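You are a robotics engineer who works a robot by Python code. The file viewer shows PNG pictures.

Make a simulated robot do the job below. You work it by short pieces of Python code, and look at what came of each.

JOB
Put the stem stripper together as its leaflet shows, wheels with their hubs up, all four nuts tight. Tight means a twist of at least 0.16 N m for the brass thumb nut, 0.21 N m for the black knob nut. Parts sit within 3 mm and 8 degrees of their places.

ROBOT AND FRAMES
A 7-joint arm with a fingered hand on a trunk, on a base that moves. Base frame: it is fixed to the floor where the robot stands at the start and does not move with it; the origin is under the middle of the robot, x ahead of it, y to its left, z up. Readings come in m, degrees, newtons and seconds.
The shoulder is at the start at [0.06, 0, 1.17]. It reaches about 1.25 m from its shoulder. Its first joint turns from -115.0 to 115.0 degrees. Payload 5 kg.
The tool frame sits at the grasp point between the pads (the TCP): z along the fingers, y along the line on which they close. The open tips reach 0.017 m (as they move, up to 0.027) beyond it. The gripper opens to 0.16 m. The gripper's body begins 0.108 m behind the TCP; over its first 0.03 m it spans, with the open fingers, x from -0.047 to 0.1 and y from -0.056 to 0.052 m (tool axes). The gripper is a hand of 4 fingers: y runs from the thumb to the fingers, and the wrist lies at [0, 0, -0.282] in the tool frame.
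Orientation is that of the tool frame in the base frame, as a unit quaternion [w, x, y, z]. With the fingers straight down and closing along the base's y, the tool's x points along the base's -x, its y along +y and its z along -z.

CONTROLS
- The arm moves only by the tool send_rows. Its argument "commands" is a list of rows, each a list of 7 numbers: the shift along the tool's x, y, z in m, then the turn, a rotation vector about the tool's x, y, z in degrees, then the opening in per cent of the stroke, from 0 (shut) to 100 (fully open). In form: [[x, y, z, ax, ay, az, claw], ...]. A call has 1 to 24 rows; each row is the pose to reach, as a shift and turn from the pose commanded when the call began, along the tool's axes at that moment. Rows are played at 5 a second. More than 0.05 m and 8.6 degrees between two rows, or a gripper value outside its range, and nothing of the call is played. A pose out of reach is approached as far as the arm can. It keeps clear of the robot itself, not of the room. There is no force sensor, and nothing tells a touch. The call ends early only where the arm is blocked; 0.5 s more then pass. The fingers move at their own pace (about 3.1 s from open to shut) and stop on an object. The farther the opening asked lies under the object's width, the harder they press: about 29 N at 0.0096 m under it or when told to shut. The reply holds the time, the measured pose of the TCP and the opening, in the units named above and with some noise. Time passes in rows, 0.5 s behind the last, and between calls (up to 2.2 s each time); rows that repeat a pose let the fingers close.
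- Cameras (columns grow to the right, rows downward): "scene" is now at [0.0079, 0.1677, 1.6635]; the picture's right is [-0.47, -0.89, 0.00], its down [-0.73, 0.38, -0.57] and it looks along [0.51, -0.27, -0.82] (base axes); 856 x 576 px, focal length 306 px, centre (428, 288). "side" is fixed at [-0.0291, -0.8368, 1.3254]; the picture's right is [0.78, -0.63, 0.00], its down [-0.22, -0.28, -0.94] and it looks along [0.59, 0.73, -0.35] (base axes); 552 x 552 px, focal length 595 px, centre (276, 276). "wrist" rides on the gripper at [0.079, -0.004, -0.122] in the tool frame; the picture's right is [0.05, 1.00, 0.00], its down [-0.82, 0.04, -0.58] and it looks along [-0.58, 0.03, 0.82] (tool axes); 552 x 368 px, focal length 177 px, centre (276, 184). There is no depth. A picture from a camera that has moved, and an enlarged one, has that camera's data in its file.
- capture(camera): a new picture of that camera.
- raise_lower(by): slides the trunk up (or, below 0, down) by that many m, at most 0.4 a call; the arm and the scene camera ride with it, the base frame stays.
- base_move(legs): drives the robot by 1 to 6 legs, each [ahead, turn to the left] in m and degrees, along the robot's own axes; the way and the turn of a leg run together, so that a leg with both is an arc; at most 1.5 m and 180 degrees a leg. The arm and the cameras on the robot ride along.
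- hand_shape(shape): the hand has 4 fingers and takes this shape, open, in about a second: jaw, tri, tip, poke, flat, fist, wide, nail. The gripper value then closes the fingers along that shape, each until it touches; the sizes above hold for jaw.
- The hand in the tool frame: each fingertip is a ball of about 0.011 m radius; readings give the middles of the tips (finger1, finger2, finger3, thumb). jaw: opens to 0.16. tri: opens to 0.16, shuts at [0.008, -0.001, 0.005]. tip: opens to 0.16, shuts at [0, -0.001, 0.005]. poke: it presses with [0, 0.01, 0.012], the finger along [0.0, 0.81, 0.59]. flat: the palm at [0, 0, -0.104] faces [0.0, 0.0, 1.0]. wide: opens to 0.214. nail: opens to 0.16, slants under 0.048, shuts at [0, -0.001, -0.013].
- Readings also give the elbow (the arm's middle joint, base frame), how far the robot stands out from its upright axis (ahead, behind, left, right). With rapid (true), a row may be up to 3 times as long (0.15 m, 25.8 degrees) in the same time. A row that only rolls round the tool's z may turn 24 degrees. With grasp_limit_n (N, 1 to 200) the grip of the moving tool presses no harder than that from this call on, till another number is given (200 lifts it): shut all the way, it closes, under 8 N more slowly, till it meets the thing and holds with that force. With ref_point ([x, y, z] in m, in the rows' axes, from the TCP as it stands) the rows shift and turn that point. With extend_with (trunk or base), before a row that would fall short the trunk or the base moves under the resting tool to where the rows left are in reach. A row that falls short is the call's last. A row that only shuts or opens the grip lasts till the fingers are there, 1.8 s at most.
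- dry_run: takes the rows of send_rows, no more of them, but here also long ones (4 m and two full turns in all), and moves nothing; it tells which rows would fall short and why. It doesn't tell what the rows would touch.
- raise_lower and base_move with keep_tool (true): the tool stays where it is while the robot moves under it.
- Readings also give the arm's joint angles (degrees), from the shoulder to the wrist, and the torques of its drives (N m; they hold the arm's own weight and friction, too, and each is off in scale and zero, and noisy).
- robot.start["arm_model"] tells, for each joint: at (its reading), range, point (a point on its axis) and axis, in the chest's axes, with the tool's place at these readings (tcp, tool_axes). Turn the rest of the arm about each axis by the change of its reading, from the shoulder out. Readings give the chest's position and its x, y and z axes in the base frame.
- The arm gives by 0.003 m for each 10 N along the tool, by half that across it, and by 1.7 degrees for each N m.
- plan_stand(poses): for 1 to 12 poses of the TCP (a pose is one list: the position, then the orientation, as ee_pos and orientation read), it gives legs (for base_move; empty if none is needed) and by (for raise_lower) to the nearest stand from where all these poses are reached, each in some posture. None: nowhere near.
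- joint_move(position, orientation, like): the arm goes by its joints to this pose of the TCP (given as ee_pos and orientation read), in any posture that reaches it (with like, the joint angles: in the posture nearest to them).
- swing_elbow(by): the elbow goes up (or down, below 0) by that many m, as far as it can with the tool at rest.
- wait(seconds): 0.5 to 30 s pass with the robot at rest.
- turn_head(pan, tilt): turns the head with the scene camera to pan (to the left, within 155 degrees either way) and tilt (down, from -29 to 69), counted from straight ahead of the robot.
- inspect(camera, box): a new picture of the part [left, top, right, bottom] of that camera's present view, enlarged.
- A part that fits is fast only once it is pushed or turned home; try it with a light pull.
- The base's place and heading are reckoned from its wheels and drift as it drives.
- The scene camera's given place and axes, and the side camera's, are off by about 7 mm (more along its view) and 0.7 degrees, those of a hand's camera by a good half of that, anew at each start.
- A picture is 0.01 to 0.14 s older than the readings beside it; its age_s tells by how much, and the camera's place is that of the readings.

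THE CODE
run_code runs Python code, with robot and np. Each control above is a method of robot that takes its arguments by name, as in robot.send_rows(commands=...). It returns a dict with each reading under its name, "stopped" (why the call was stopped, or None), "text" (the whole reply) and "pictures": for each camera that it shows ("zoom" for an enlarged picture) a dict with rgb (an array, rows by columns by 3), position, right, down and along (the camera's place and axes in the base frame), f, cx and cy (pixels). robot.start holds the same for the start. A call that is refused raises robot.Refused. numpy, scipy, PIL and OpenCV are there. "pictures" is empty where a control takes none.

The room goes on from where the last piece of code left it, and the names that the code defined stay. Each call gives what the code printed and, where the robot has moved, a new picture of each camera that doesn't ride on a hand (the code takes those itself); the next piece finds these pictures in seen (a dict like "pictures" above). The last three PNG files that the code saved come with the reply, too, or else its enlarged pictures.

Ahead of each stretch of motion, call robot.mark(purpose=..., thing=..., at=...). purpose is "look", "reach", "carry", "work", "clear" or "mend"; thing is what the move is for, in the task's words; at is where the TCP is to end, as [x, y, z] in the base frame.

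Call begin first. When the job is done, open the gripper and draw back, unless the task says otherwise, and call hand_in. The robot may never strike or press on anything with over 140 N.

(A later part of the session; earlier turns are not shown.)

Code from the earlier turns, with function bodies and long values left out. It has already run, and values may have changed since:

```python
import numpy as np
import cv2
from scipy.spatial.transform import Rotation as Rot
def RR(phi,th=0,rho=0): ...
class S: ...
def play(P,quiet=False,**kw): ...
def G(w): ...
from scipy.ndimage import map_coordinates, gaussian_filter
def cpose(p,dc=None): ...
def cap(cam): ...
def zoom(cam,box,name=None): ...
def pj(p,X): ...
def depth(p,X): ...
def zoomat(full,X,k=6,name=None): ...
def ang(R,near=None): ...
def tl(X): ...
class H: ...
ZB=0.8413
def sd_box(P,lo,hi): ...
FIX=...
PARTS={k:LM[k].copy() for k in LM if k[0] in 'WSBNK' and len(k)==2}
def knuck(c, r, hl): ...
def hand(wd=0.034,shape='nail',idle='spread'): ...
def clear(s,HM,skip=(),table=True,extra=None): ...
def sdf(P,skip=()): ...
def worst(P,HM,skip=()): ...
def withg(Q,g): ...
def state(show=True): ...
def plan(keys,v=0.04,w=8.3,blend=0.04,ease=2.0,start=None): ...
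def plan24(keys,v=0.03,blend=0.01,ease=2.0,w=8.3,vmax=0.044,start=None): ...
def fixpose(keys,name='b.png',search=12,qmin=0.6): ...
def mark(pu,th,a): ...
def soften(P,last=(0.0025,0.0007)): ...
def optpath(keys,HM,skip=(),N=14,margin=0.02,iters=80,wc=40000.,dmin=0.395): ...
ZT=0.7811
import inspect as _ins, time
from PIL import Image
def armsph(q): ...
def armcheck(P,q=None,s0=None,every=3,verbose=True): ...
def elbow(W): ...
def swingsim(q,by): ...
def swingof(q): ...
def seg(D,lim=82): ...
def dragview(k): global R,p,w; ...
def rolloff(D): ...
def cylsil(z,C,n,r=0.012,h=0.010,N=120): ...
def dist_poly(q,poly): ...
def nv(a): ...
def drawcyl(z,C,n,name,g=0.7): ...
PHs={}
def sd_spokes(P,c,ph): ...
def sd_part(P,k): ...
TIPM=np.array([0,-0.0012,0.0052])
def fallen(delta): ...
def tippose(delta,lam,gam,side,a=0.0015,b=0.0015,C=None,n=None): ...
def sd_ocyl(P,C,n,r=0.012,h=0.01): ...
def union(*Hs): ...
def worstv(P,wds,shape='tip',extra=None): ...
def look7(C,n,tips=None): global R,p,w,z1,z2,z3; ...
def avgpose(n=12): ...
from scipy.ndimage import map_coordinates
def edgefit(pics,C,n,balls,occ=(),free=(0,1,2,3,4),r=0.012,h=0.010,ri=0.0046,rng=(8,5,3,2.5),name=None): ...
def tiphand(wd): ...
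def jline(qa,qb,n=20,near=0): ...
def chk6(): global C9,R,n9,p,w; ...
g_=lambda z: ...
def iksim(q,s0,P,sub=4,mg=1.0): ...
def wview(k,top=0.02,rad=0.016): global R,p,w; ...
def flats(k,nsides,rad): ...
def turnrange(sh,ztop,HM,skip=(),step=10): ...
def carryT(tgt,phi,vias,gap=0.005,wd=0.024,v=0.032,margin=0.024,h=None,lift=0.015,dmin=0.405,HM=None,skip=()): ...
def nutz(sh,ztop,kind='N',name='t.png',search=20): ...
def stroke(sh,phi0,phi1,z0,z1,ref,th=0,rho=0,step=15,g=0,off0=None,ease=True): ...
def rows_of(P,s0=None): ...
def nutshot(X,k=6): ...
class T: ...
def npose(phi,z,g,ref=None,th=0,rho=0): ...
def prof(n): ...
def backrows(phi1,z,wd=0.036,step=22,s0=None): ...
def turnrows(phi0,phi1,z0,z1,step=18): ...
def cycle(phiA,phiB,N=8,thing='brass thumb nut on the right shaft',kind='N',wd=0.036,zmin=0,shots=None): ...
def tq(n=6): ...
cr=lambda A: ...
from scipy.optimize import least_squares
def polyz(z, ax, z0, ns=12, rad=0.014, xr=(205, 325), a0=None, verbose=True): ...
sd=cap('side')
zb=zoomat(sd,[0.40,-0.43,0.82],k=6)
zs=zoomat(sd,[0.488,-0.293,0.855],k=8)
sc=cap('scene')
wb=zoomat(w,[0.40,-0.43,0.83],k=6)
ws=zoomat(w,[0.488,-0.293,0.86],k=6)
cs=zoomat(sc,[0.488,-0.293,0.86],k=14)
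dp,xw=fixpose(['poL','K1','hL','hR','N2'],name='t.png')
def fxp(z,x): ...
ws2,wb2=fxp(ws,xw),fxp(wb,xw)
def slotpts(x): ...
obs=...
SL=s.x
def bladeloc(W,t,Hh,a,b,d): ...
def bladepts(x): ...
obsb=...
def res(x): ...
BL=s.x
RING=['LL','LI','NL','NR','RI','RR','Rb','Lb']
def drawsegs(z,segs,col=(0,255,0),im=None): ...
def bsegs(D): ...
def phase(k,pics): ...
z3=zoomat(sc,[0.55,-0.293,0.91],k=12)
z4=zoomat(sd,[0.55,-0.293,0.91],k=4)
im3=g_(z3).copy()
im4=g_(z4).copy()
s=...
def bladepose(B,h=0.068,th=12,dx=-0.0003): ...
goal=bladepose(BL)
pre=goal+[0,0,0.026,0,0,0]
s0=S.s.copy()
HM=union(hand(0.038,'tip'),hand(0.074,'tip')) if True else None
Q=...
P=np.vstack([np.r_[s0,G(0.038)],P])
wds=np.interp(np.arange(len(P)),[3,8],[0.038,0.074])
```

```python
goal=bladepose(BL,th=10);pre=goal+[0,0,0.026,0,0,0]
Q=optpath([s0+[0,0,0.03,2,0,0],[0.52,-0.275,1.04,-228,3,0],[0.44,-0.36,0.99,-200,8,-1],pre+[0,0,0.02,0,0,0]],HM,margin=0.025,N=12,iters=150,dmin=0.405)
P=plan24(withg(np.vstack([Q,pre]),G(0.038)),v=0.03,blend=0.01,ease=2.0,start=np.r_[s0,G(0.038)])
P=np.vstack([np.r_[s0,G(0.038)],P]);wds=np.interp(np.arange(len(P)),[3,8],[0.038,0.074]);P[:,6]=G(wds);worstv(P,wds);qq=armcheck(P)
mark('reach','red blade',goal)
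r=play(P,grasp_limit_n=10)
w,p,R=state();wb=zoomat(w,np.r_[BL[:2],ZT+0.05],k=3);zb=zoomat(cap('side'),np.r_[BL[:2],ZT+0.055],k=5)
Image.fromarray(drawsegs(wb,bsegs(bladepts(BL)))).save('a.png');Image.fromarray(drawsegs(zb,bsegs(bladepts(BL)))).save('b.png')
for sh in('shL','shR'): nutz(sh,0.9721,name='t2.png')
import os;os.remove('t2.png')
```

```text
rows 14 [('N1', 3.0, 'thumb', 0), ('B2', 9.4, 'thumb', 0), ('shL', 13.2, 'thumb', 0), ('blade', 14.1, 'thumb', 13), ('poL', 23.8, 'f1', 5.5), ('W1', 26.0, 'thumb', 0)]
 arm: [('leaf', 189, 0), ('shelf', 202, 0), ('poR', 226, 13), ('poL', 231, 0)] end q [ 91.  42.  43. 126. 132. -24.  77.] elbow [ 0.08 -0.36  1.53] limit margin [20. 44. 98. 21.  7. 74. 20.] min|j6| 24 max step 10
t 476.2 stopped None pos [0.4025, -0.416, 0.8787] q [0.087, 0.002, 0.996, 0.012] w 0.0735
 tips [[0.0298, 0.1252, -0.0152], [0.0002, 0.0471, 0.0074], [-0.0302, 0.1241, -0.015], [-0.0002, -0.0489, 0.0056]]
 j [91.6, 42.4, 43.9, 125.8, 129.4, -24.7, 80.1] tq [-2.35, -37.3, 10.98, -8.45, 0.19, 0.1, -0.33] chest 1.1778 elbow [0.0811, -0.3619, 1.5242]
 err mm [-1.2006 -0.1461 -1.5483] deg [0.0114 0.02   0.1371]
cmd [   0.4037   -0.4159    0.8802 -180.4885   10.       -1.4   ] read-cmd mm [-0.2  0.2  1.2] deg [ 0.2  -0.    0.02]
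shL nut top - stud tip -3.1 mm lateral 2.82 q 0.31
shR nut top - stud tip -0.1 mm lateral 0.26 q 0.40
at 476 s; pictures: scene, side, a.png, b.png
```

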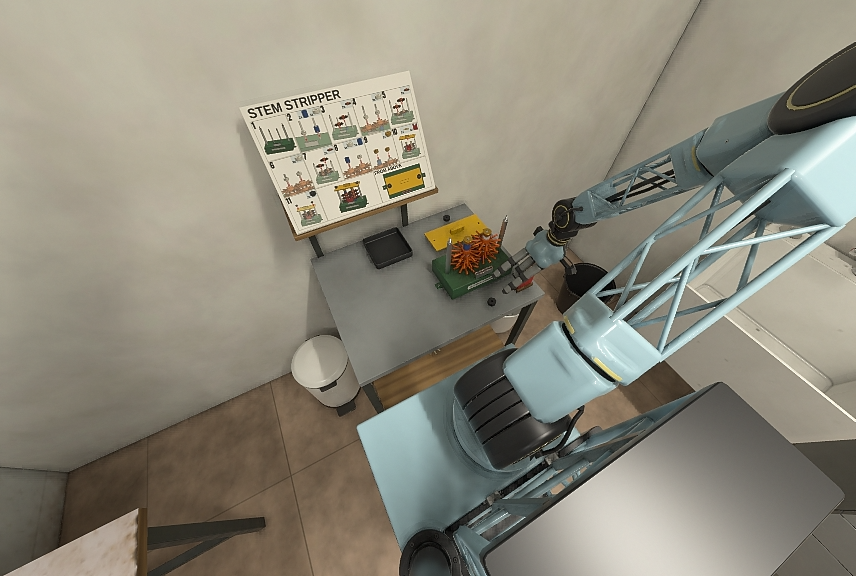

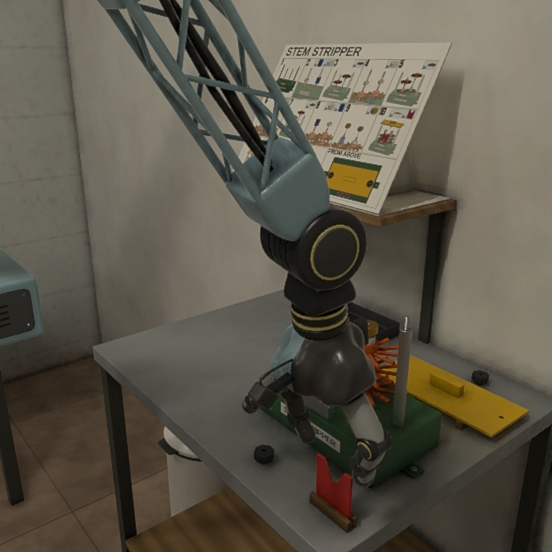

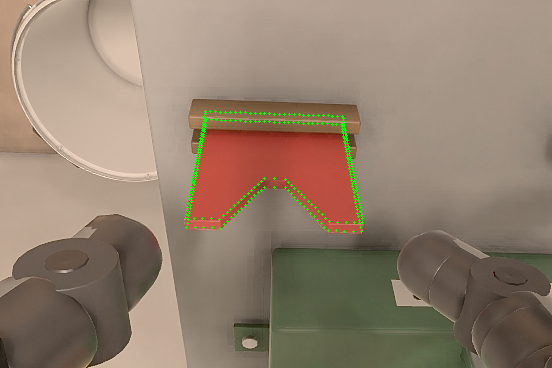

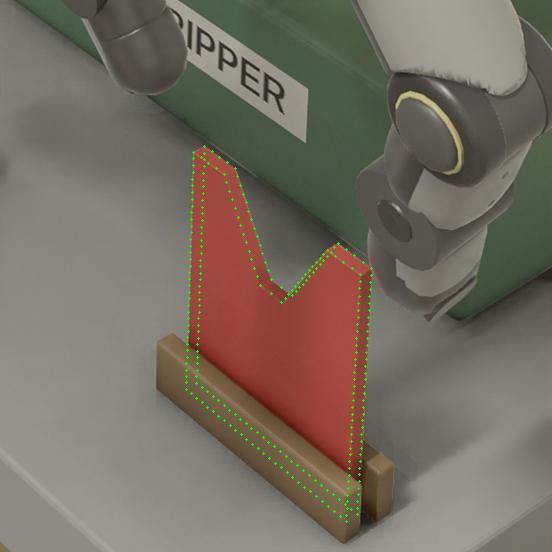

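```python
BD=[0.060,0.004,0.075,0.036,0.008,0.025]
def bpts(x,dims=None):  # x: bottom centre xyz, rotvec deg
    Rm=Rot.from_rotvec(np.radians(x[3:6])).as_matrix();return {k:np.array(x[:3])+Rm@v for k,v in bladeloc(*(BD if dims is None else dims)).items()}
def allsegs(D): return bsegs(D)+[(D['F'+k],D['B'+k]) for k in RING]
def silmask(z,D,ss=2):
    Hh,Ww=z['rgb'].shape[:2];m=np.zeros((Hh*ss,Ww*ss),'uint8');Pq={k:np.round(pj(z,v)*ss*16-8).astype('int32') for k,v in D.items()}
    for f in'FB': cv2.fillPoly(m,[np.array([Pq[f+k] for k in RING])],1,shift=4)
    for i in range(8): a,b=RING[i],RING[(i+1)%8];cv2.fillPoly(m,[np.array([Pq['F'+a],Pq['F'+b],Pq['B'+b],Pq['B'+a]])],1,shift=4)
    return m
def redness(z):
    I=gaussian_filter(z['rgb'].astype(float),(0.7,0.7,0));return I[...,0]-I[...,1]*1.25,(I[...,0]-I[...,1])/(I[...,0]+5),(I[...,1]-I[...,2])/(I[...,0]+5)
def fitblade(pics,x0,rng=(10,6,4,3),prior=(0.003,0.003,0.003,3,3,3),freedims=False,name=None,zmin=None):
    x=np.r_[x0[:6],BD].astype(float);RD=[redness(z) for z in pics];ts=np.linspace(0.1,0.9,9)
    def samples(x):
        S_=np.array(allsegs(bpts(x,x[6:])));return S_[:,0,None]+(S_[:,1]-S_[:,0])[:,None]*ts[None,:,None],S_
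    for rg in rng:
        P0,S_=samples(x);M=[];D=bpts(x,x[6:]);wl=np.minimum(1,np.linalg.norm(S_[:,1]-S_[:,0],axis=1)/0.03)[:,None]**0.5*np.ones(9)
        for z,(Rd,ra,rb) in zip(pics,RD):
            e=pj(z,P0);d=e[:,-1]-e[:,0];nn=np.stack([d[:,1],-d[:,0]],-1);nn=np.repeat((nn/np.linalg.norm(nn,axis=1,keepdims=True))[:,None],9,1);m=silmask(z,D)
            at_=lambda q:map_coordinates(m,[q[...,1]*2-0.5,q[...,0]*2-0.5],order=0,mode='nearest')
            a,b=at_(e+nn*1.5),at_(e-nn*1.5);V=a!=b;nn=np.where((a>b)[...,None],-nn,nn);Hh,Ww=Rd.shape
            V&=(e[...,0]>8)&(e[...,0]<Ww-8)&(e[...,1]>8)&(e[...,1]<Hh-8)
            if zmin is not None: V&=P0[...,2]>zmin
            o_=np.arange(-rg,rg+.01,0.25);q=e[V][:,None]+nn[V][:,None]*o_[None,:,None];sm=lambda A,q:map_coordinates(A,[q[...,1]-0.5,q[...,0]-0.5],order=1,mode='nearest')
            g=sm(Rd,q-nn[V][:,None]*0.8)-sm(Rd,q+nn[V][:,None]*0.8);k=g.argmax(1);qe=q[np.arange(len(k)),k]
            ok=(k>0)&(k<len(o_)-1)&(g.max(1)>5)&(sm(ra,qe-nn[V]*3)>0.35)&(np.abs(sm(rb,qe-nn[V]*3))<0.16)
            M.append((V,qe,nn[V],ok*wl[V]))
        def f(y):
            xx=np.r_[y,BD] if not freedims else y;P,_=samples(xx)
            return np.concatenate([((pj(z,P)[V]-q)*nn).sum(1)*wt for z,(V,q,nn,wt) in zip(pics,M)]+[(xx[:6]-x0[:6])/np.array(prior),(xx[6:]-BD)/0.002])
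        s=least_squares(f,x if freedims else x[:6],loss='cauchy',f_scale=1.0,x_scale=([1e-3]*3+[1]*3+[1e-3]*6)[:12 if freedims else 6]);x=s.x if freedims else np.r_[s.x,BD]
    if name:
        ims=[];P,_=samples(x)
        for z,(V,q,nn,wt) in zip(pics,M):
            im=g_(z).copy()
            for u,k in zip(pj(z,P)[V],wt): cv2.circle(im,(int(u[0]),int(u[1])),1,(0,255,0) if k else(0,0,255),-1)
            ims.append(cv2.resize(im,(int(552*im.shape[1]/max(im.shape[0],368*1.5)*1.0),int(552*im.shape[0]/max(im.shape[0],368*1.5)))))
        Hh=max(i.shape[0] for i in ims);Image.fromarray(np.hstack([np.pad(i,((0,Hh-i.shape[0]),(0,0),(0,0))) for i in ims])).save(name)
    nz=s.fun[:-12][s.fun[:-12]!=0];print('blade',x[:3].round(4),'rot',x[3:6].round(2),'dims',(x[6:]*1000).round(1) if freedims else '','n',len(nz),'med %.2f'%np.median(np.abs(nz)));return x
wb=zoomat(w,np.r_[BL[:2],ZT+0.05],k=5);cb=zoomat(cap('scene'),np.r_[BL[:2],ZT+0.05],k=16)
x0=np.r_[BL[:2],ZT,0,0.2,-0.5]
xb=fitblade([wb,zb],x0,freedims=True,zmin=ZT+0.02)
for pics in([zb],[wb],[wb,zb],[wb,zb,cb]): xb=fitblade(pics,x0,name='a.png',zmin=ZT+0.02,prior=(0.003,0.003,0.0002,0.1,1,1))
```

```text
blade [ 0.405  -0.4168  0.7811] rot [ 0.17  0.27 -0.38] dims [59.7  3.7 75.  35.9  7.9 25. ] n 152 med 0.47
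blade [ 0.4046 -0.4174  0.7811] rot [-0.12 -0.06 -0.86] dims  n 75 med 0.25
blade [ 0.4055 -0.4169  0.7809] rot [ 0.03  0.04 -0.5 ] dims  n 77 med 0.18
blade [ 0.4052 -0.4168  0.7808] rot [ 0.02  0.24 -0.82] dims  n 152 med 0.50
blade [ 0.4051 -0.4169  0.7808] rot [ 0.01  0.27 -0.9 ] dims  n 157 med 0.51
at 476 s; pictures: a.png
```

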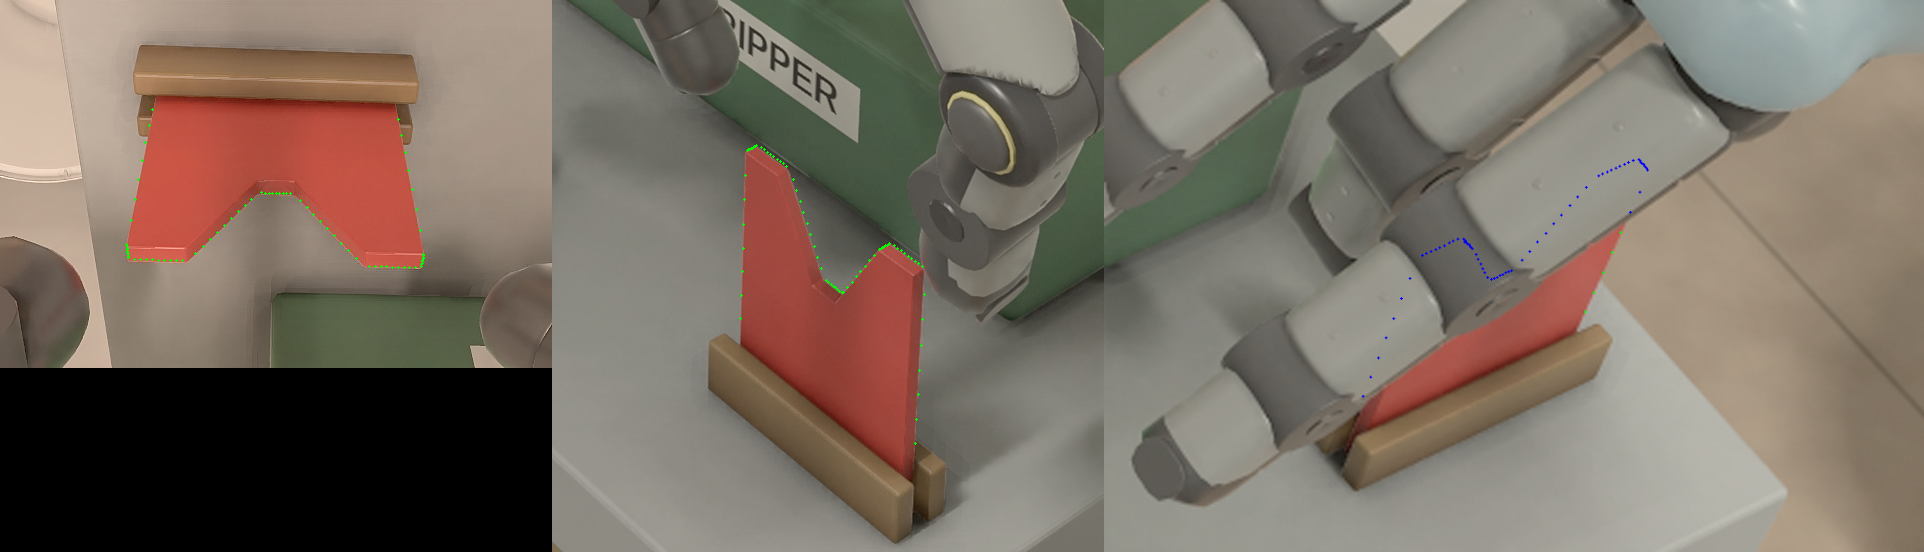

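```python
print(S.ep)
goal=bladepose([0.4053,-0.4169,-0.5,0.1],th=10);goal[:3]-=0.6*S.ep
P=np.array([np.r_[goal+[0,0,z,0,0,0],G(0.074)] for z in(0.019,0.008,0.002,0.0)]+[np.r_[goal,0]]*3)
mark('reach','red blade',goal)
r=play(P,grasp_limit_n=10)
w,p,R=state();wb=zoomat(w,np.r_[BL[:2],ZT+0.055],k=3.5);zb=zoomat(cap('side'),np.r_[BL[:2],ZT+0.055],k=5)
xb=fitblade([wb,zb],xb,name='a.png',zmin=ZT+0.02,prior=(0.003,0.003,0.001,1,1,1))
xb1=fitblade([wb],xb,zmin=ZT+0.02,prior=(0.003,0.003,0.0003,1,1,1))
Db=bpts(xb1);print('grip height point in tool',tl(xb1[:3]+Rot.from_rotvec(np.radians(xb1[3:6])).apply([0,0,0.068])))
```

```text
[-0.0001  0.0001  0.0006]
t 479.2 stopped None pos [0.4043, -0.4156, 0.8537] q [0.086, 0.003, 0.996, 0.012] w 0.0542
 tips [[0.03, 0.1001, 0.002], [-0.0005, 0.0375, 0.0062], [-0.0292, 0.1006, 0.0022], [0.0007, -0.0393, 0.0042]]
 j [88.5, 44.2, 39.9, 125.5, 126.6, -22.0, 82.6] tq [-2.03, -37.88, 10.95, -8.24, 0.2, 0.13, -0.39] chest 1.1778 elbow [0.0962, -0.3691, 1.5112]
 err mm [ 0.0114  0.2659 -0.1899] deg [0.0218 0.1356 0.0358]
cmd [   0.4043   -0.4159    0.8539 -180.5      10.       -1.4   ] read-cmd mm [0.3 0.9 0.3] deg [-0.02  0.15 -0.03]
blade [ 0.4054 -0.4157  0.7806] rot [-0.52 -0.1  -0.94] dims  n 139 med 0.25
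blade [ 0.4053 -0.4157  0.7805] rot [-0.45  0.04 -0.68] dims  n 76 med 0.17
grip height point in tool [0.0001 0.0002 0.0056]
at 479 s; pictures: scene, side, a.png
```

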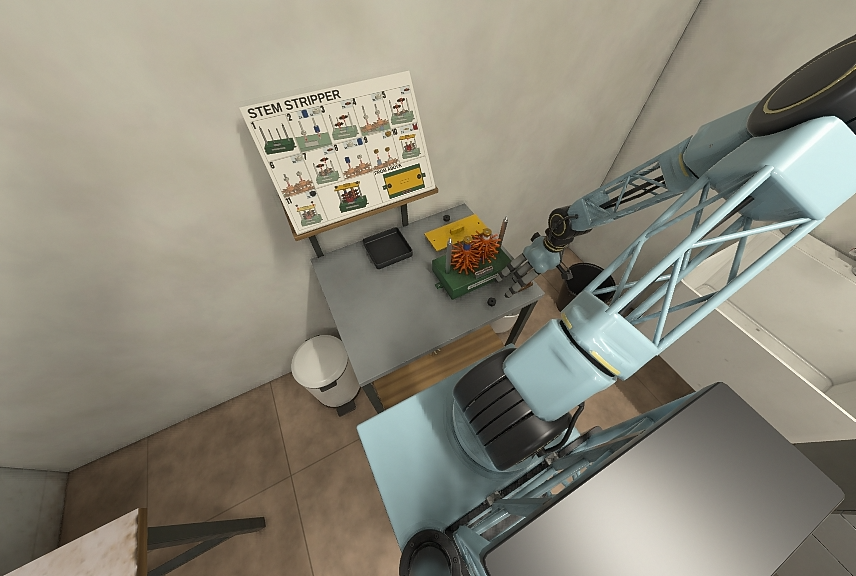

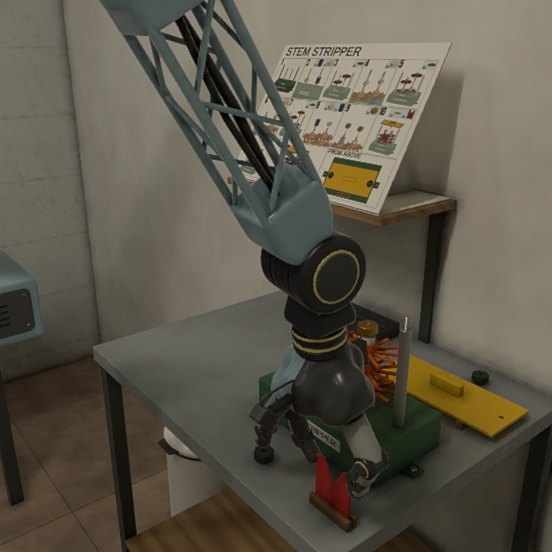

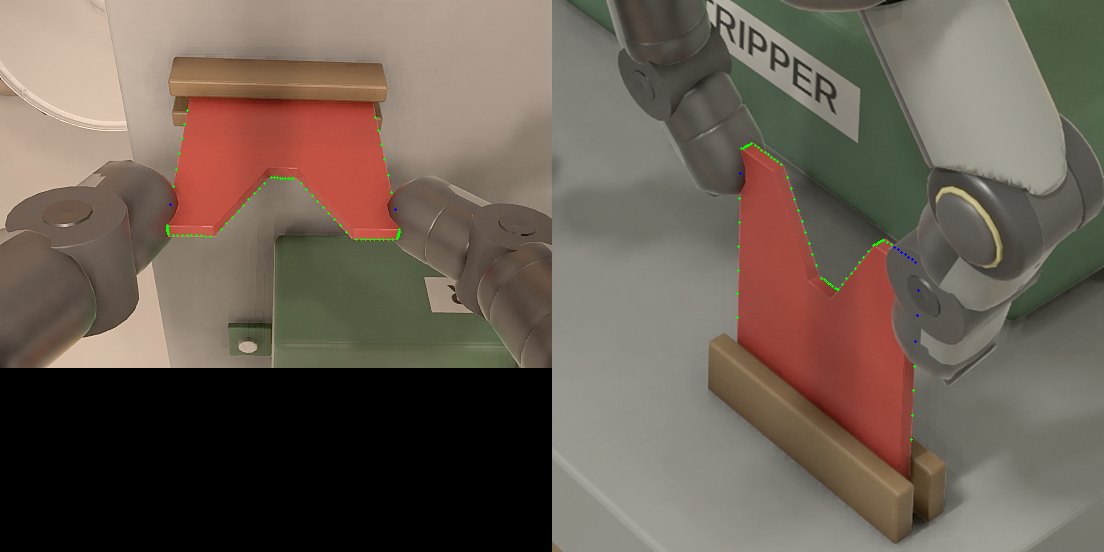

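```python
class HB_: pass
def sethold(x): HB_.R=R.T@Rot.from_rotvec(np.radians(x[3:6])).as_matrix();HB_.p=tl(x[:3])
xh=(xb+xb1)/2;sethold(xh);S.ep=np.zeros(3);S.eR=np.eye(3)
FIX['blade']=lambda P:sd_box(P,[0.396,-0.453,ZT],[0.414,-0.381,ZT+0.016])
def holdpose(X,rv,phi=-180):
    Rt=Rot.from_rotvec(np.radians(rv)).as_matrix()@HB_.R.T;return np.r_[np.array(X)-Rt@HB_.p-S.ep,ang(S.eR.T@Rt,phi)]
def bladeHM(wd=0.056):
    A,lab=tiphand(wd);B=[np.r_[HB_.p+HB_.R@[0,y,z],0.002] for y in np.linspace(-0.028,0.028,9) for z in np.linspace(0.002,0.073,12)]
    return np.vstack([A,B]),np.r_[lab,['part']*len(B)]
rvg=[0,-1.3,-0.4];SLT=np.array([SL[0],SL[1],ZB+0.022]);goal=holdpose(SLT+[0,0,0.005],rvg);print(goal,S.s)
s0=S.s.copy();HM=bladeHM()
k1=s0+[0,0,0.035,0,0,0];k2=np.r_[0.425,-0.385,goal[2]+0.022,(s0[3:]+goal[3:])/2];k3=goal+[-0.012,-0.012,0.03,0,0,0]
P=plan(withg(np.array([k1,k2,k3,goal+[0,0,0.012,0,0,0],goal]),0),v=0.024,blend=0.02,ease=2.5);P=soften(P);worst(P,HM);worst(P[3:-4],HM);armcheck(P);print(P.round(4))
```

```text
[   0.4845   -0.2933    0.9417 -180.1921   11.1204   -1.8675] [   0.4043   -0.4159    0.8539 -180.5      10.       -1.4   ]
rows 14 worst [('blade', -8, 'part', 0.0), ('W1', 2, 'thumb', 13.0), ('slot', 5, 'part', 13.0), ('table', 7, 'part', 0.0), ('W4', 11, 'part', 11.0)]
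rows 7 worst [('W2', 26, 'part', 6.0), ('W1', 27, 'part', 6.0), ('W3', 32, 'part', 6.0), ('W6', 32, 'part', 6.0), ('slot', 35, 'part', 5.7)]
 arm: [('poR', 212, 0), ('poL', 246, 13), ('shR', 247, 0), ('shL', 258, 13)] end q [ 81.  34.  50. 131. 136. -24.  92.] elbow [ 0.14 -0.29  1.58] limit margin [15. 50. 91. 16. 25. 84. 80.] min|j6| 22 max step 4
[[   0.4043   -0.4159    0.8585 -180.5      10.       -1.4       0.    ]
 [   0.4043   -0.4159    0.8723 -180.5      10.0001   -1.4       0.    ]
 [   0.4063   -0.4129    0.8938 -180.4851   10.0543   -1.4227    0.    ]
 [   0.4115   -0.4052    0.9148 -180.4466   10.1943   -1.4811    0.    ]
 [   0.4172   -0.3967    0.9354 -180.4042   10.3484   -1.5454    0.    ]
 [   0.4235   -0.387     0.9552 -180.3609   10.5063   -1.6113    0.    ]
 [   0.4341   -0.3698    0.9652 -180.3167   10.6669   -1.6783    0.    ]
 [   0.4458   -0.3501    0.9672 -180.2786   10.8055   -1.7361    0.    ]
 [   0.4575   -0.3304    0.9692 -180.2406   10.9438   -1.7938    0.    ]
 [   0.4695   -0.3109    0.9698 -180.2046   11.0749   -1.8485    0.    ]
 [   0.4809   -0.2968    0.9588 -180.1921   11.1204   -1.8675    0.    ]
 [   0.4845   -0.2933    0.9442 -180.1921   11.1204   -1.8675    0.    ]
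 [   0.4845   -0.2933    0.9424 -180.1921   11.1204   -1.8675    0.    ]
 [   0.4845   -0.2933    0.9417 -180.1921   11.1204   -1.8675    0.    ]]
at 479 s; pictures: none, as the robot has not moved
```

```python
P=np.vstack([P[:-3],np.r_[goal+[-0.001,-0.0008,0.008,0,0,0],0],np.r_[goal+[0,0,0.002,0,0,0],0],np.r_[goal,0]])
mark('carry','red blade',goal)
r=play(P)
def bladelook(name='a.png',keys=('K1','poR','poL','N1','N2'),zmin=None):
    global w,p,R,wb,zb,cb,xw
    w,p,R=state();dp,xw=fixpose(keys,name='t.png');o,_=cpose(w);Rx=Rot.from_rotvec(xw[3:]).as_matrix();p=o+xw[:3]+Rx@(p-o);R=Rx@R;S.ep=p-S.s[:3];S.eR=R@RR(*S.s[3:6]).T
    x0=np.r_[p+R@HB_.p,np.degrees(Rot.from_matrix(R@HB_.R).as_rotvec())];C=x0[:3]+[0,0,0.03]
    wb=fxp(zoomat(w,C,k=3.5),xw);zb=zoomat(cap('side'),C,k=6);cb=zoomat(cap('scene'),C,k=16);print('expected',x0.round(4))
    x=fitblade([wb,zb],x0,name=name,zmin=zmin);return x
x=bladelook();print('bottom - slot mm',((x[:3]-SLT)*1000).round(2))
def slotsegs(S_=None):
    D=slotpts(SL if S_ is None else S_);o=['FL','BL','BR','FR'];return [(D[n+o[i]],D[n+o[(i+1)%4]]) for n in'oi' for i in range(4)]
ws=fxp(zoomat(w,SLT,k=6),xw);zs=zoomat(cap('side'),SLT,k=10);cs=zoomat(cap('scene'),SLT,k=22)
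Image.fromarray(np.vstack([np.hstack([g_(ws),drawsegs(ws,slotsegs())]),np.hstack([g_(zs),drawsegs(zs,slotsegs())])])).save('b.png');Image.fromarray(g_(cs)).save('c.png')
```

```text
t 482.3 stopped None pos [0.4846, -0.2943, 0.9397] q [0.098, 0.002, 0.995, 0.015] w 0.0542
 tips [[0.0303, 0.0945, 0.004], [-0.0005, 0.0375, 0.0062], [-0.0294, 0.096, 0.005], [0.0007, -0.0393, 0.0042]]
 j [81.1, 33.5, 49.2, 130.8, 136.0, -23.8, 91.6] tq [-1.59, -31.61, 10.36, -10.38, 0.13, 0.3, -0.42] chest 1.1778 elbow [0.14, -0.2899, 1.5763]
 err mm [ 0.1244 -1.0312 -2.0338] deg [-0.0991 -0.1231 -0.2317]
cmd [   0.4845   -0.2933    0.9417 -180.1921   11.1204   -1.8675] read-cmd mm [ 0.2 -0.7 -0.9] deg [ 0.05 -0.12 -0.19]
pose fix mm [-0.06 -0.3   0.32] deg [-0.01 -0.01 -0.  ] res [-0.   0.   0.2 -0.3 -0.3  0.3] ['K1', 'N1', 'N2']
expected [ 0.4872 -0.2935  0.8682  0.0364 -1.4255 -0.5913]
blade [ 0.487  -0.2933  0.8692] rot [ 0.23 -2.09 -0.42] dims  n 171 med 0.38
bottom - slot mm [ 0.04 -0.44  5.93]
at 482 s; pictures: scene, side, a.png, b.png, c.png
```

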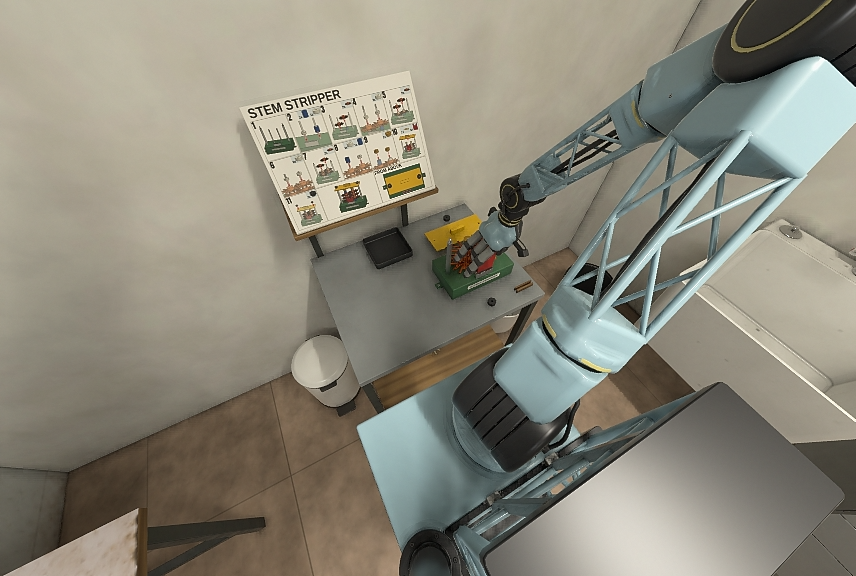

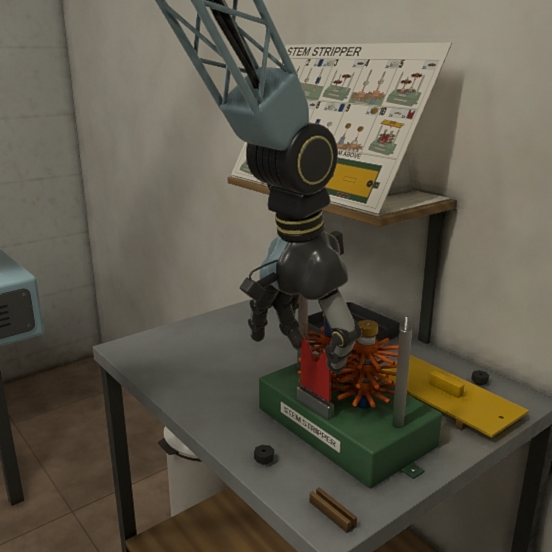

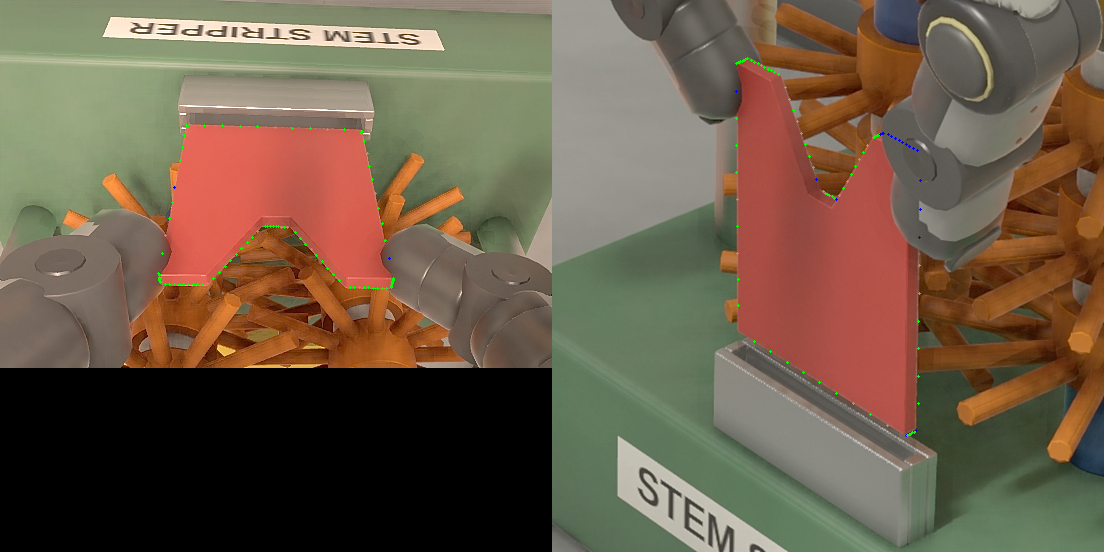

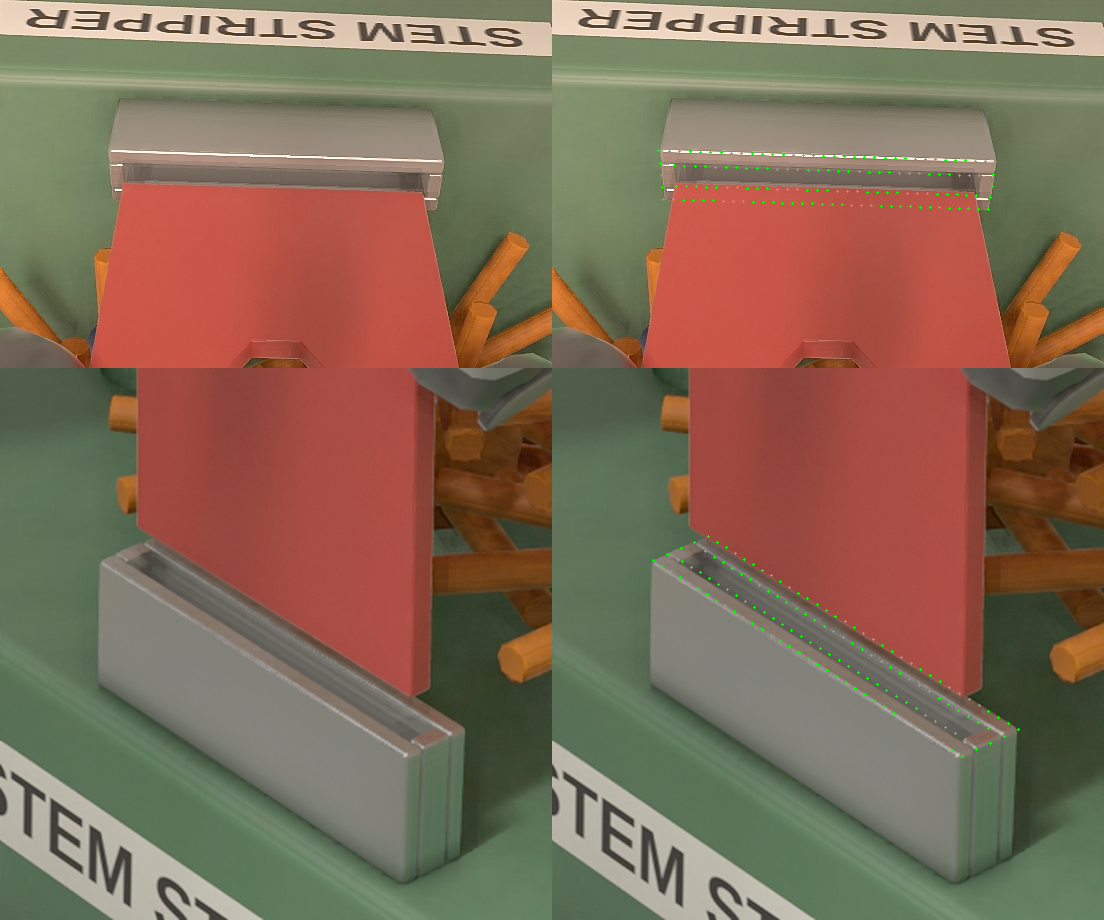

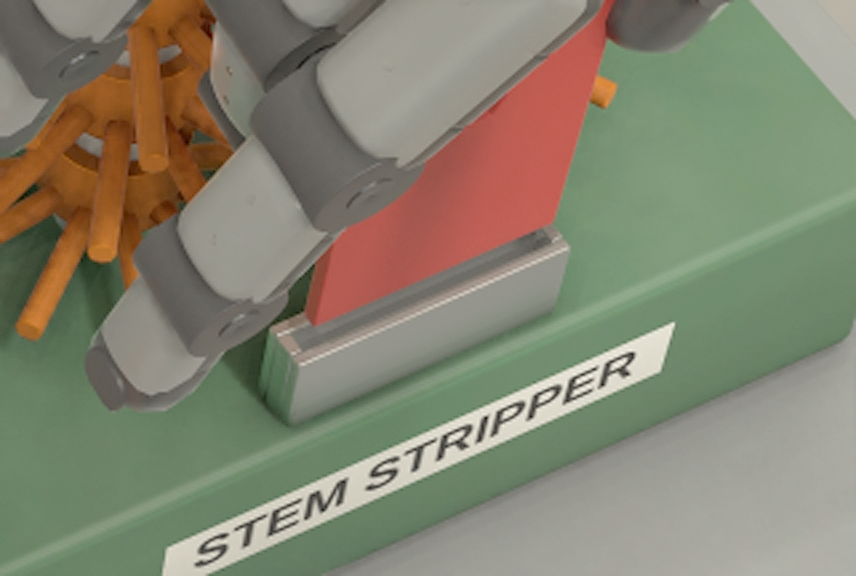

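```python
def bigc(z,X,half=45,k=5,segs=(),cols=()):
    u,v=pj(z,X);l,t=int(u-half),int(v-half);A=cv2.resize(g_(z)[t:t+2*half,l:l+2*half],None,fx=k,fy=k,interpolation=cv2.INTER_CUBIC)
    for sg,col in zip(segs,cols):
        for a,b in sg:
            for q in (pj(z,np.linspace(a,b,max(2,int(np.linalg.norm(a-b)/0.0007))))-[l,t])*k:
                if 0<=q[0]<2*half*k and 0<=q[1]<2*half*k: cv2.circle(A,(int(q[0]),int(q[1])),1,col,-1)
    return A,(l,t)
D=bpts(x);proj_=[(np.r_[D[a][:2],SLT[2]],np.r_[D[b][:2],SLT[2]]) for a,b in(('FRb','BRb'),('BRb','BLb'),('BLb','FLb'),('FLb','FRb'))]
ims=[]
for z in(zs,cs):
    row=[]
    for yy in(0.029,-0.029):
        A,lt=bigc(z,SLT+[0,yy,0.002],half=55,k=5,segs=(proj_,allsegs(D)),cols=((0,255,0),(255,255,0)));row.append(A);print(lt)
    ims.append(np.hstack(row))
Image.fromarray(np.vstack(ims)).save('a.png')
```

```text
(95, 126)
(361, 290)
(250, 276)
(482, 173)
at 482 s; pictures: a.png
```

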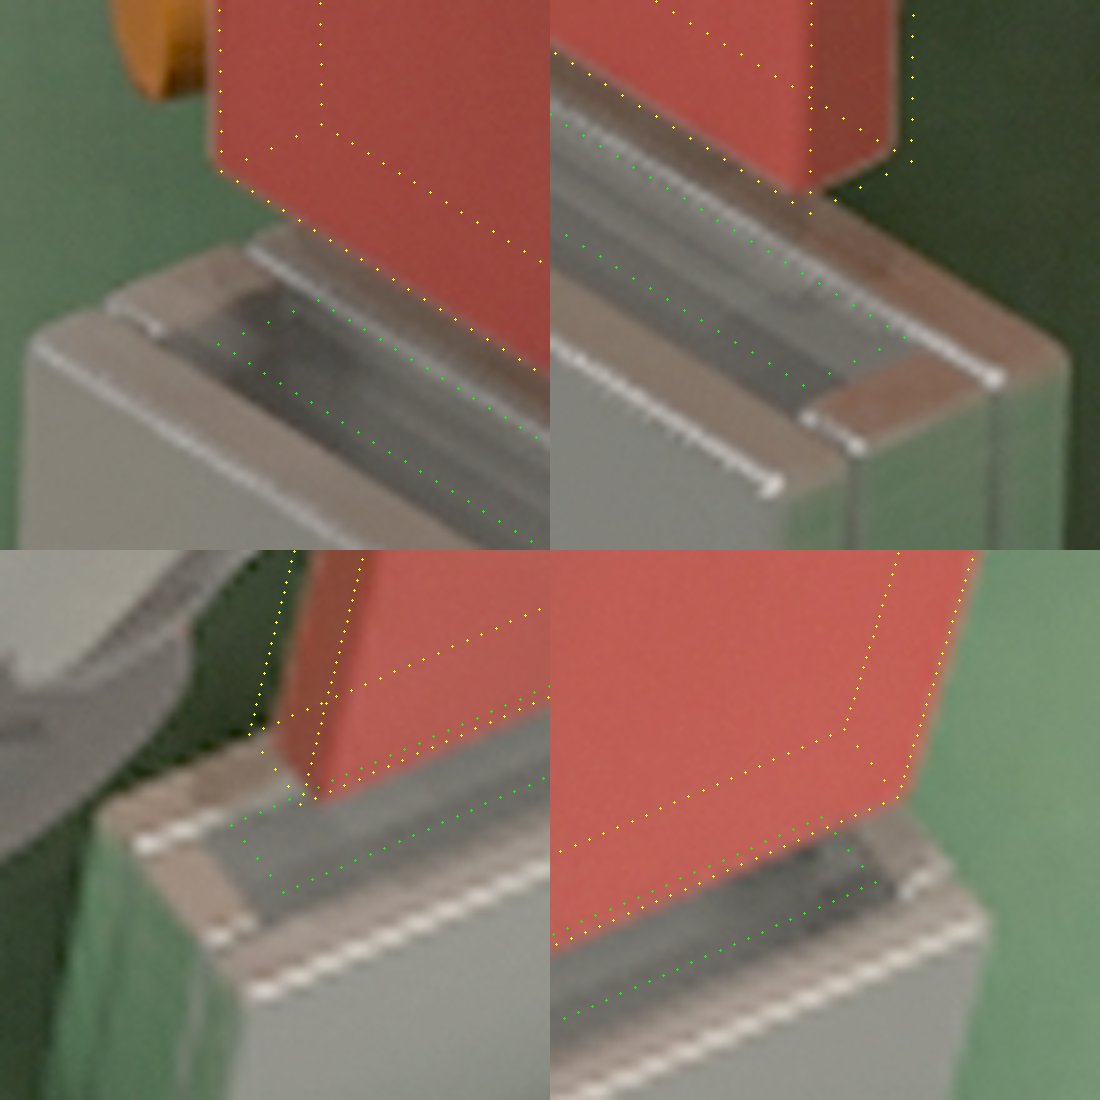

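```python
sethold(x)
s0=np.r_[S.s,0];s0[:2]+=[-0.0003,0.0003]
P=np.array([s0-[0,0,z,0,0,0,0] for z in(0.002,0.0045,0.007,0.0095)])
mark('carry','red blade',s0-[0,0,0.0279,0,0,0,0])
r=play(P)
x=bladelook(zmin=ZB+0.026);print('bottom - slot mm',((x[:3]-SLT)*1000).round(2))
Image.fromarray(np.hstack([g_(zoomat(cap('side'),SLT,k=10)),g_(zoomat(cap('side'),[0.49,-0.334,0.93],k=10))])).save('b.png')
```

```text
t 483.6 stopped None pos [0.4844, -0.2941, 0.9307] q [0.098, 0.001, 0.995, 0.015] w 0.0542
 tips [[0.0303, 0.0945, 0.004], [-0.0005, 0.0375, 0.0062], [-0.0294, 0.096, 0.005], [0.0007, -0.0393, 0.0042]]
 j [79.6, 34.0, 47.3, 131.0, 134.7, -22.6, 92.7] tq [-1.95, -32.68, 10.23, -9.83, 0.14, 0.33, -0.43] chest 1.1778 elbow [0.1443, -0.2915, 1.5723]
 err mm [ 0.2244 -1.1312 -1.5338] deg [-0.1102 -0.1249 -0.1176]
cmd [   0.4842   -0.293     0.9322 -180.1921   11.1204   -1.8675] read-cmd mm [-0.3 -2.2 -1. ] deg [-0.07 -0.11 -0.27]
pose fix mm [0.43 0.22 0.37] deg [-0.   -0.02  0.01] res [-0.   0.2  0.4 -0.1 -0.3  0.1] ['K1', 'N1', 'N2']
expected [ 0.487  -0.2934  0.8597  0.1167 -2.0956 -0.4889]
blade [ 0.4865 -0.2934  0.8592] rot [ 0.03 -1.36 -0.63] dims  n 137 med 0.26
bottom - slot mm [-0.49 -0.56 -4.14]
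at 484 s; pictures: scene, side, t.png, a.png, b.png
```

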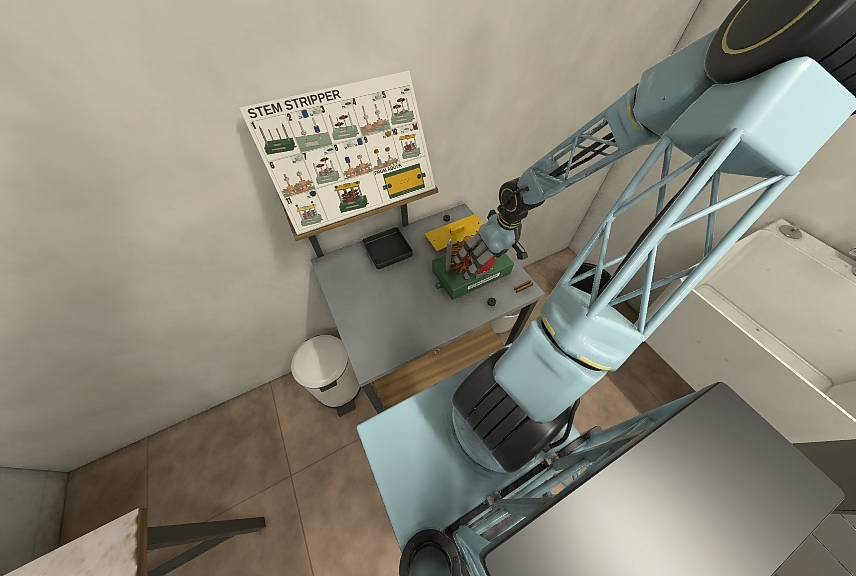

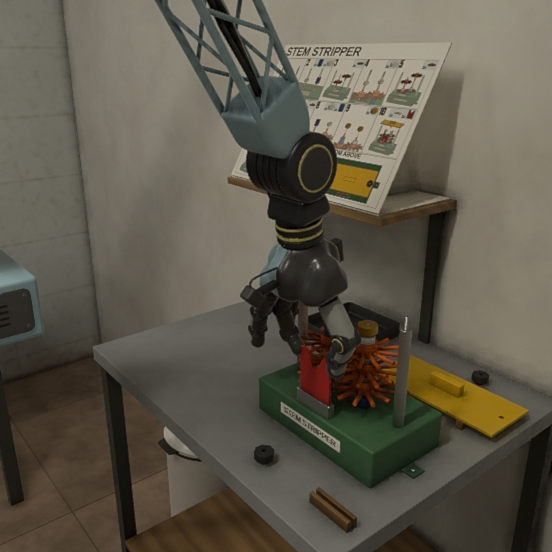

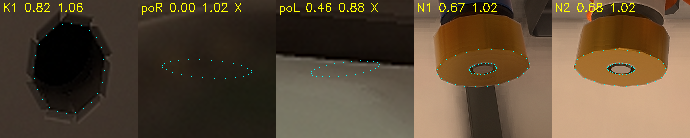

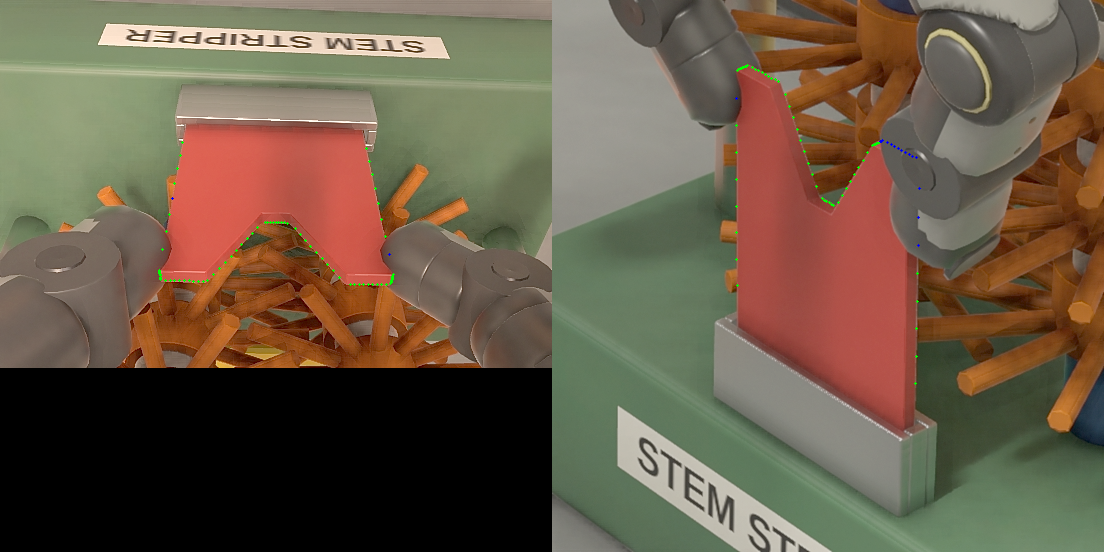

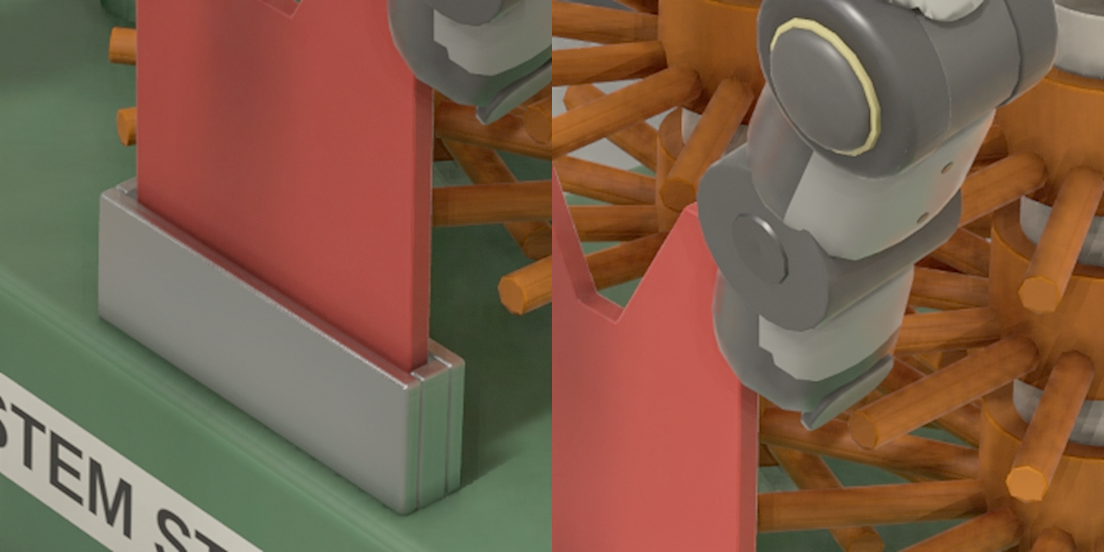

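```python
s0=np.r_[S.s,0];s0[1]+=0.0002
P=np.array([s0-[0,0,z,0,0,0,0] for z in(0.004,0.010,0.015,0.0175,0.0188)]);worst(P,tiphand(0.055))
mark('carry','red blade',P[-1])
r=play(P)
x=bladelook(zmin=ZB+0.026);print('bottom - seat mm',((x[:3]-SLT+[0,0,0.022])*1000).round(2));os.remove('t.png')
```

```text
rows 5 worst [('W2', 3, 'thumb', 4.0), ('W1', 4, 'thumb', 0.0), ('W6', 4, 'f2', 1.0), ('W3', 13, 'f2', 4.0), ('poL', 19, 'f3', 0.0)]
t 485.1 stopped None pos [0.4833, -0.2933, 0.9128] q [0.097, 0.002, 0.995, 0.015] w 0.0542
 tips [[0.0303, 0.0945, 0.004], [-0.0005, 0.0375, 0.0062], [-0.0294, 0.096, 0.005], [0.0007, -0.0393, 0.0042]]
 j [76.8, 35.1, 43.9, 131.2, 132.3, -20.3, 94.8] tq [-2.27, -33.35, 9.33, -9.09, 0.1, 0.28, -0.36] chest 1.1778 elbow [0.1549, -0.2976, 1.569]
 err mm [-0.8756 -0.5312 -0.6338] deg [-0.0991 -0.0091 -0.2298]
cmd [   0.4842   -0.2928    0.9134 -180.1921   11.1204   -1.8675] read-cmd mm [ 0.1 -0.7  1.4] deg [ 0.04 -0.16 -0.11]
pose fix mm [ 0.19 -0.06  0.13] deg [-0.   -0.01 -0.  ] res [ 0.1  0.1  0.2 -0.4 -0.3  0.3] ['K1', 'N1', 'N2']
expected [ 0.487  -0.2925  0.8419  0.2295 -2.1357 -0.3389]
blade [ 0.4871 -0.2927  0.8413] rot [-0.04 -1.75 -0.49] dims  n 127 med 0.25
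bottom - seat mm [ 0.09  0.18 -0.01]
at 485 s; pictures: scene, side, a.png
```

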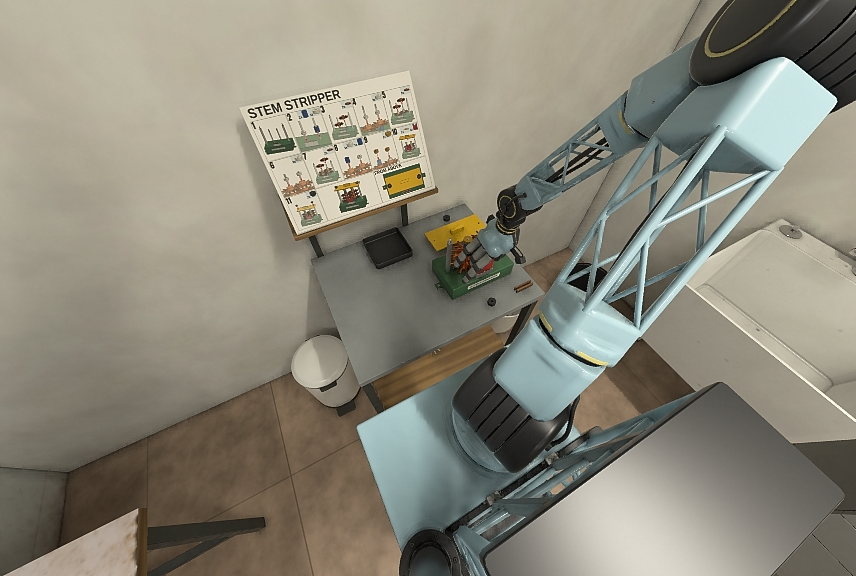

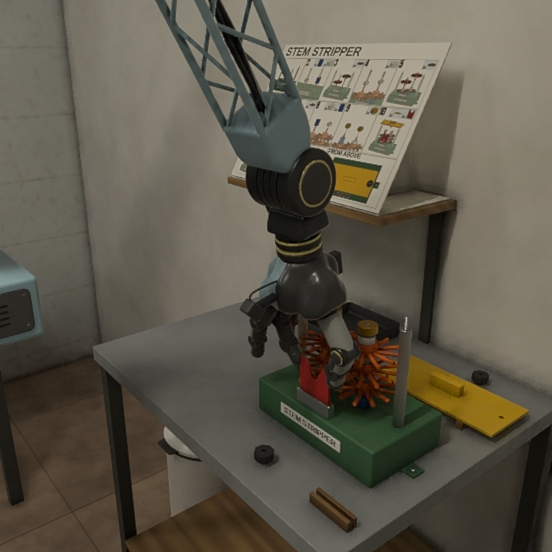

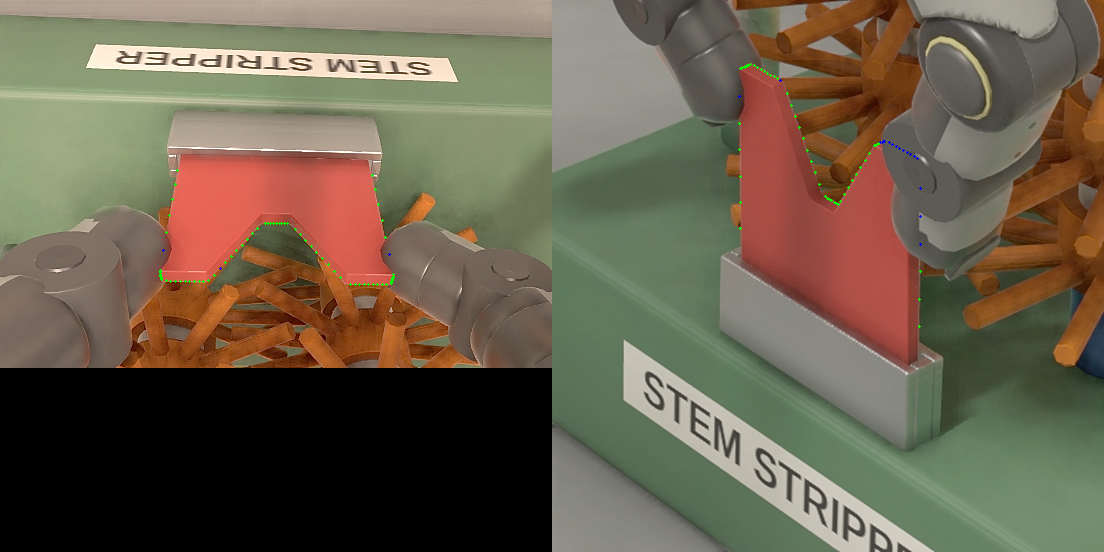

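```python
sd=cap('side');sc=cap('scene')
zp=zoomat(sd,[0.74,-0.345,0.80],k=4);zh=zoomat(sd,[0.74,-0.345,0.811],k=10);cp=zoomat(sc,[0.74,-0.345,0.80],k=10)
Image.fromarray(np.hstack([g_(zp),g_(zh)])).save('a.png');Image.fromarray(g_(cp)).save('b.png')
zl=zoom('scene',[295,160,440,235]);Image.fromarray(zl['rgb']).save('c.png')
```

```text
at 485 s; pictures: a.png, b.png, c.png
```

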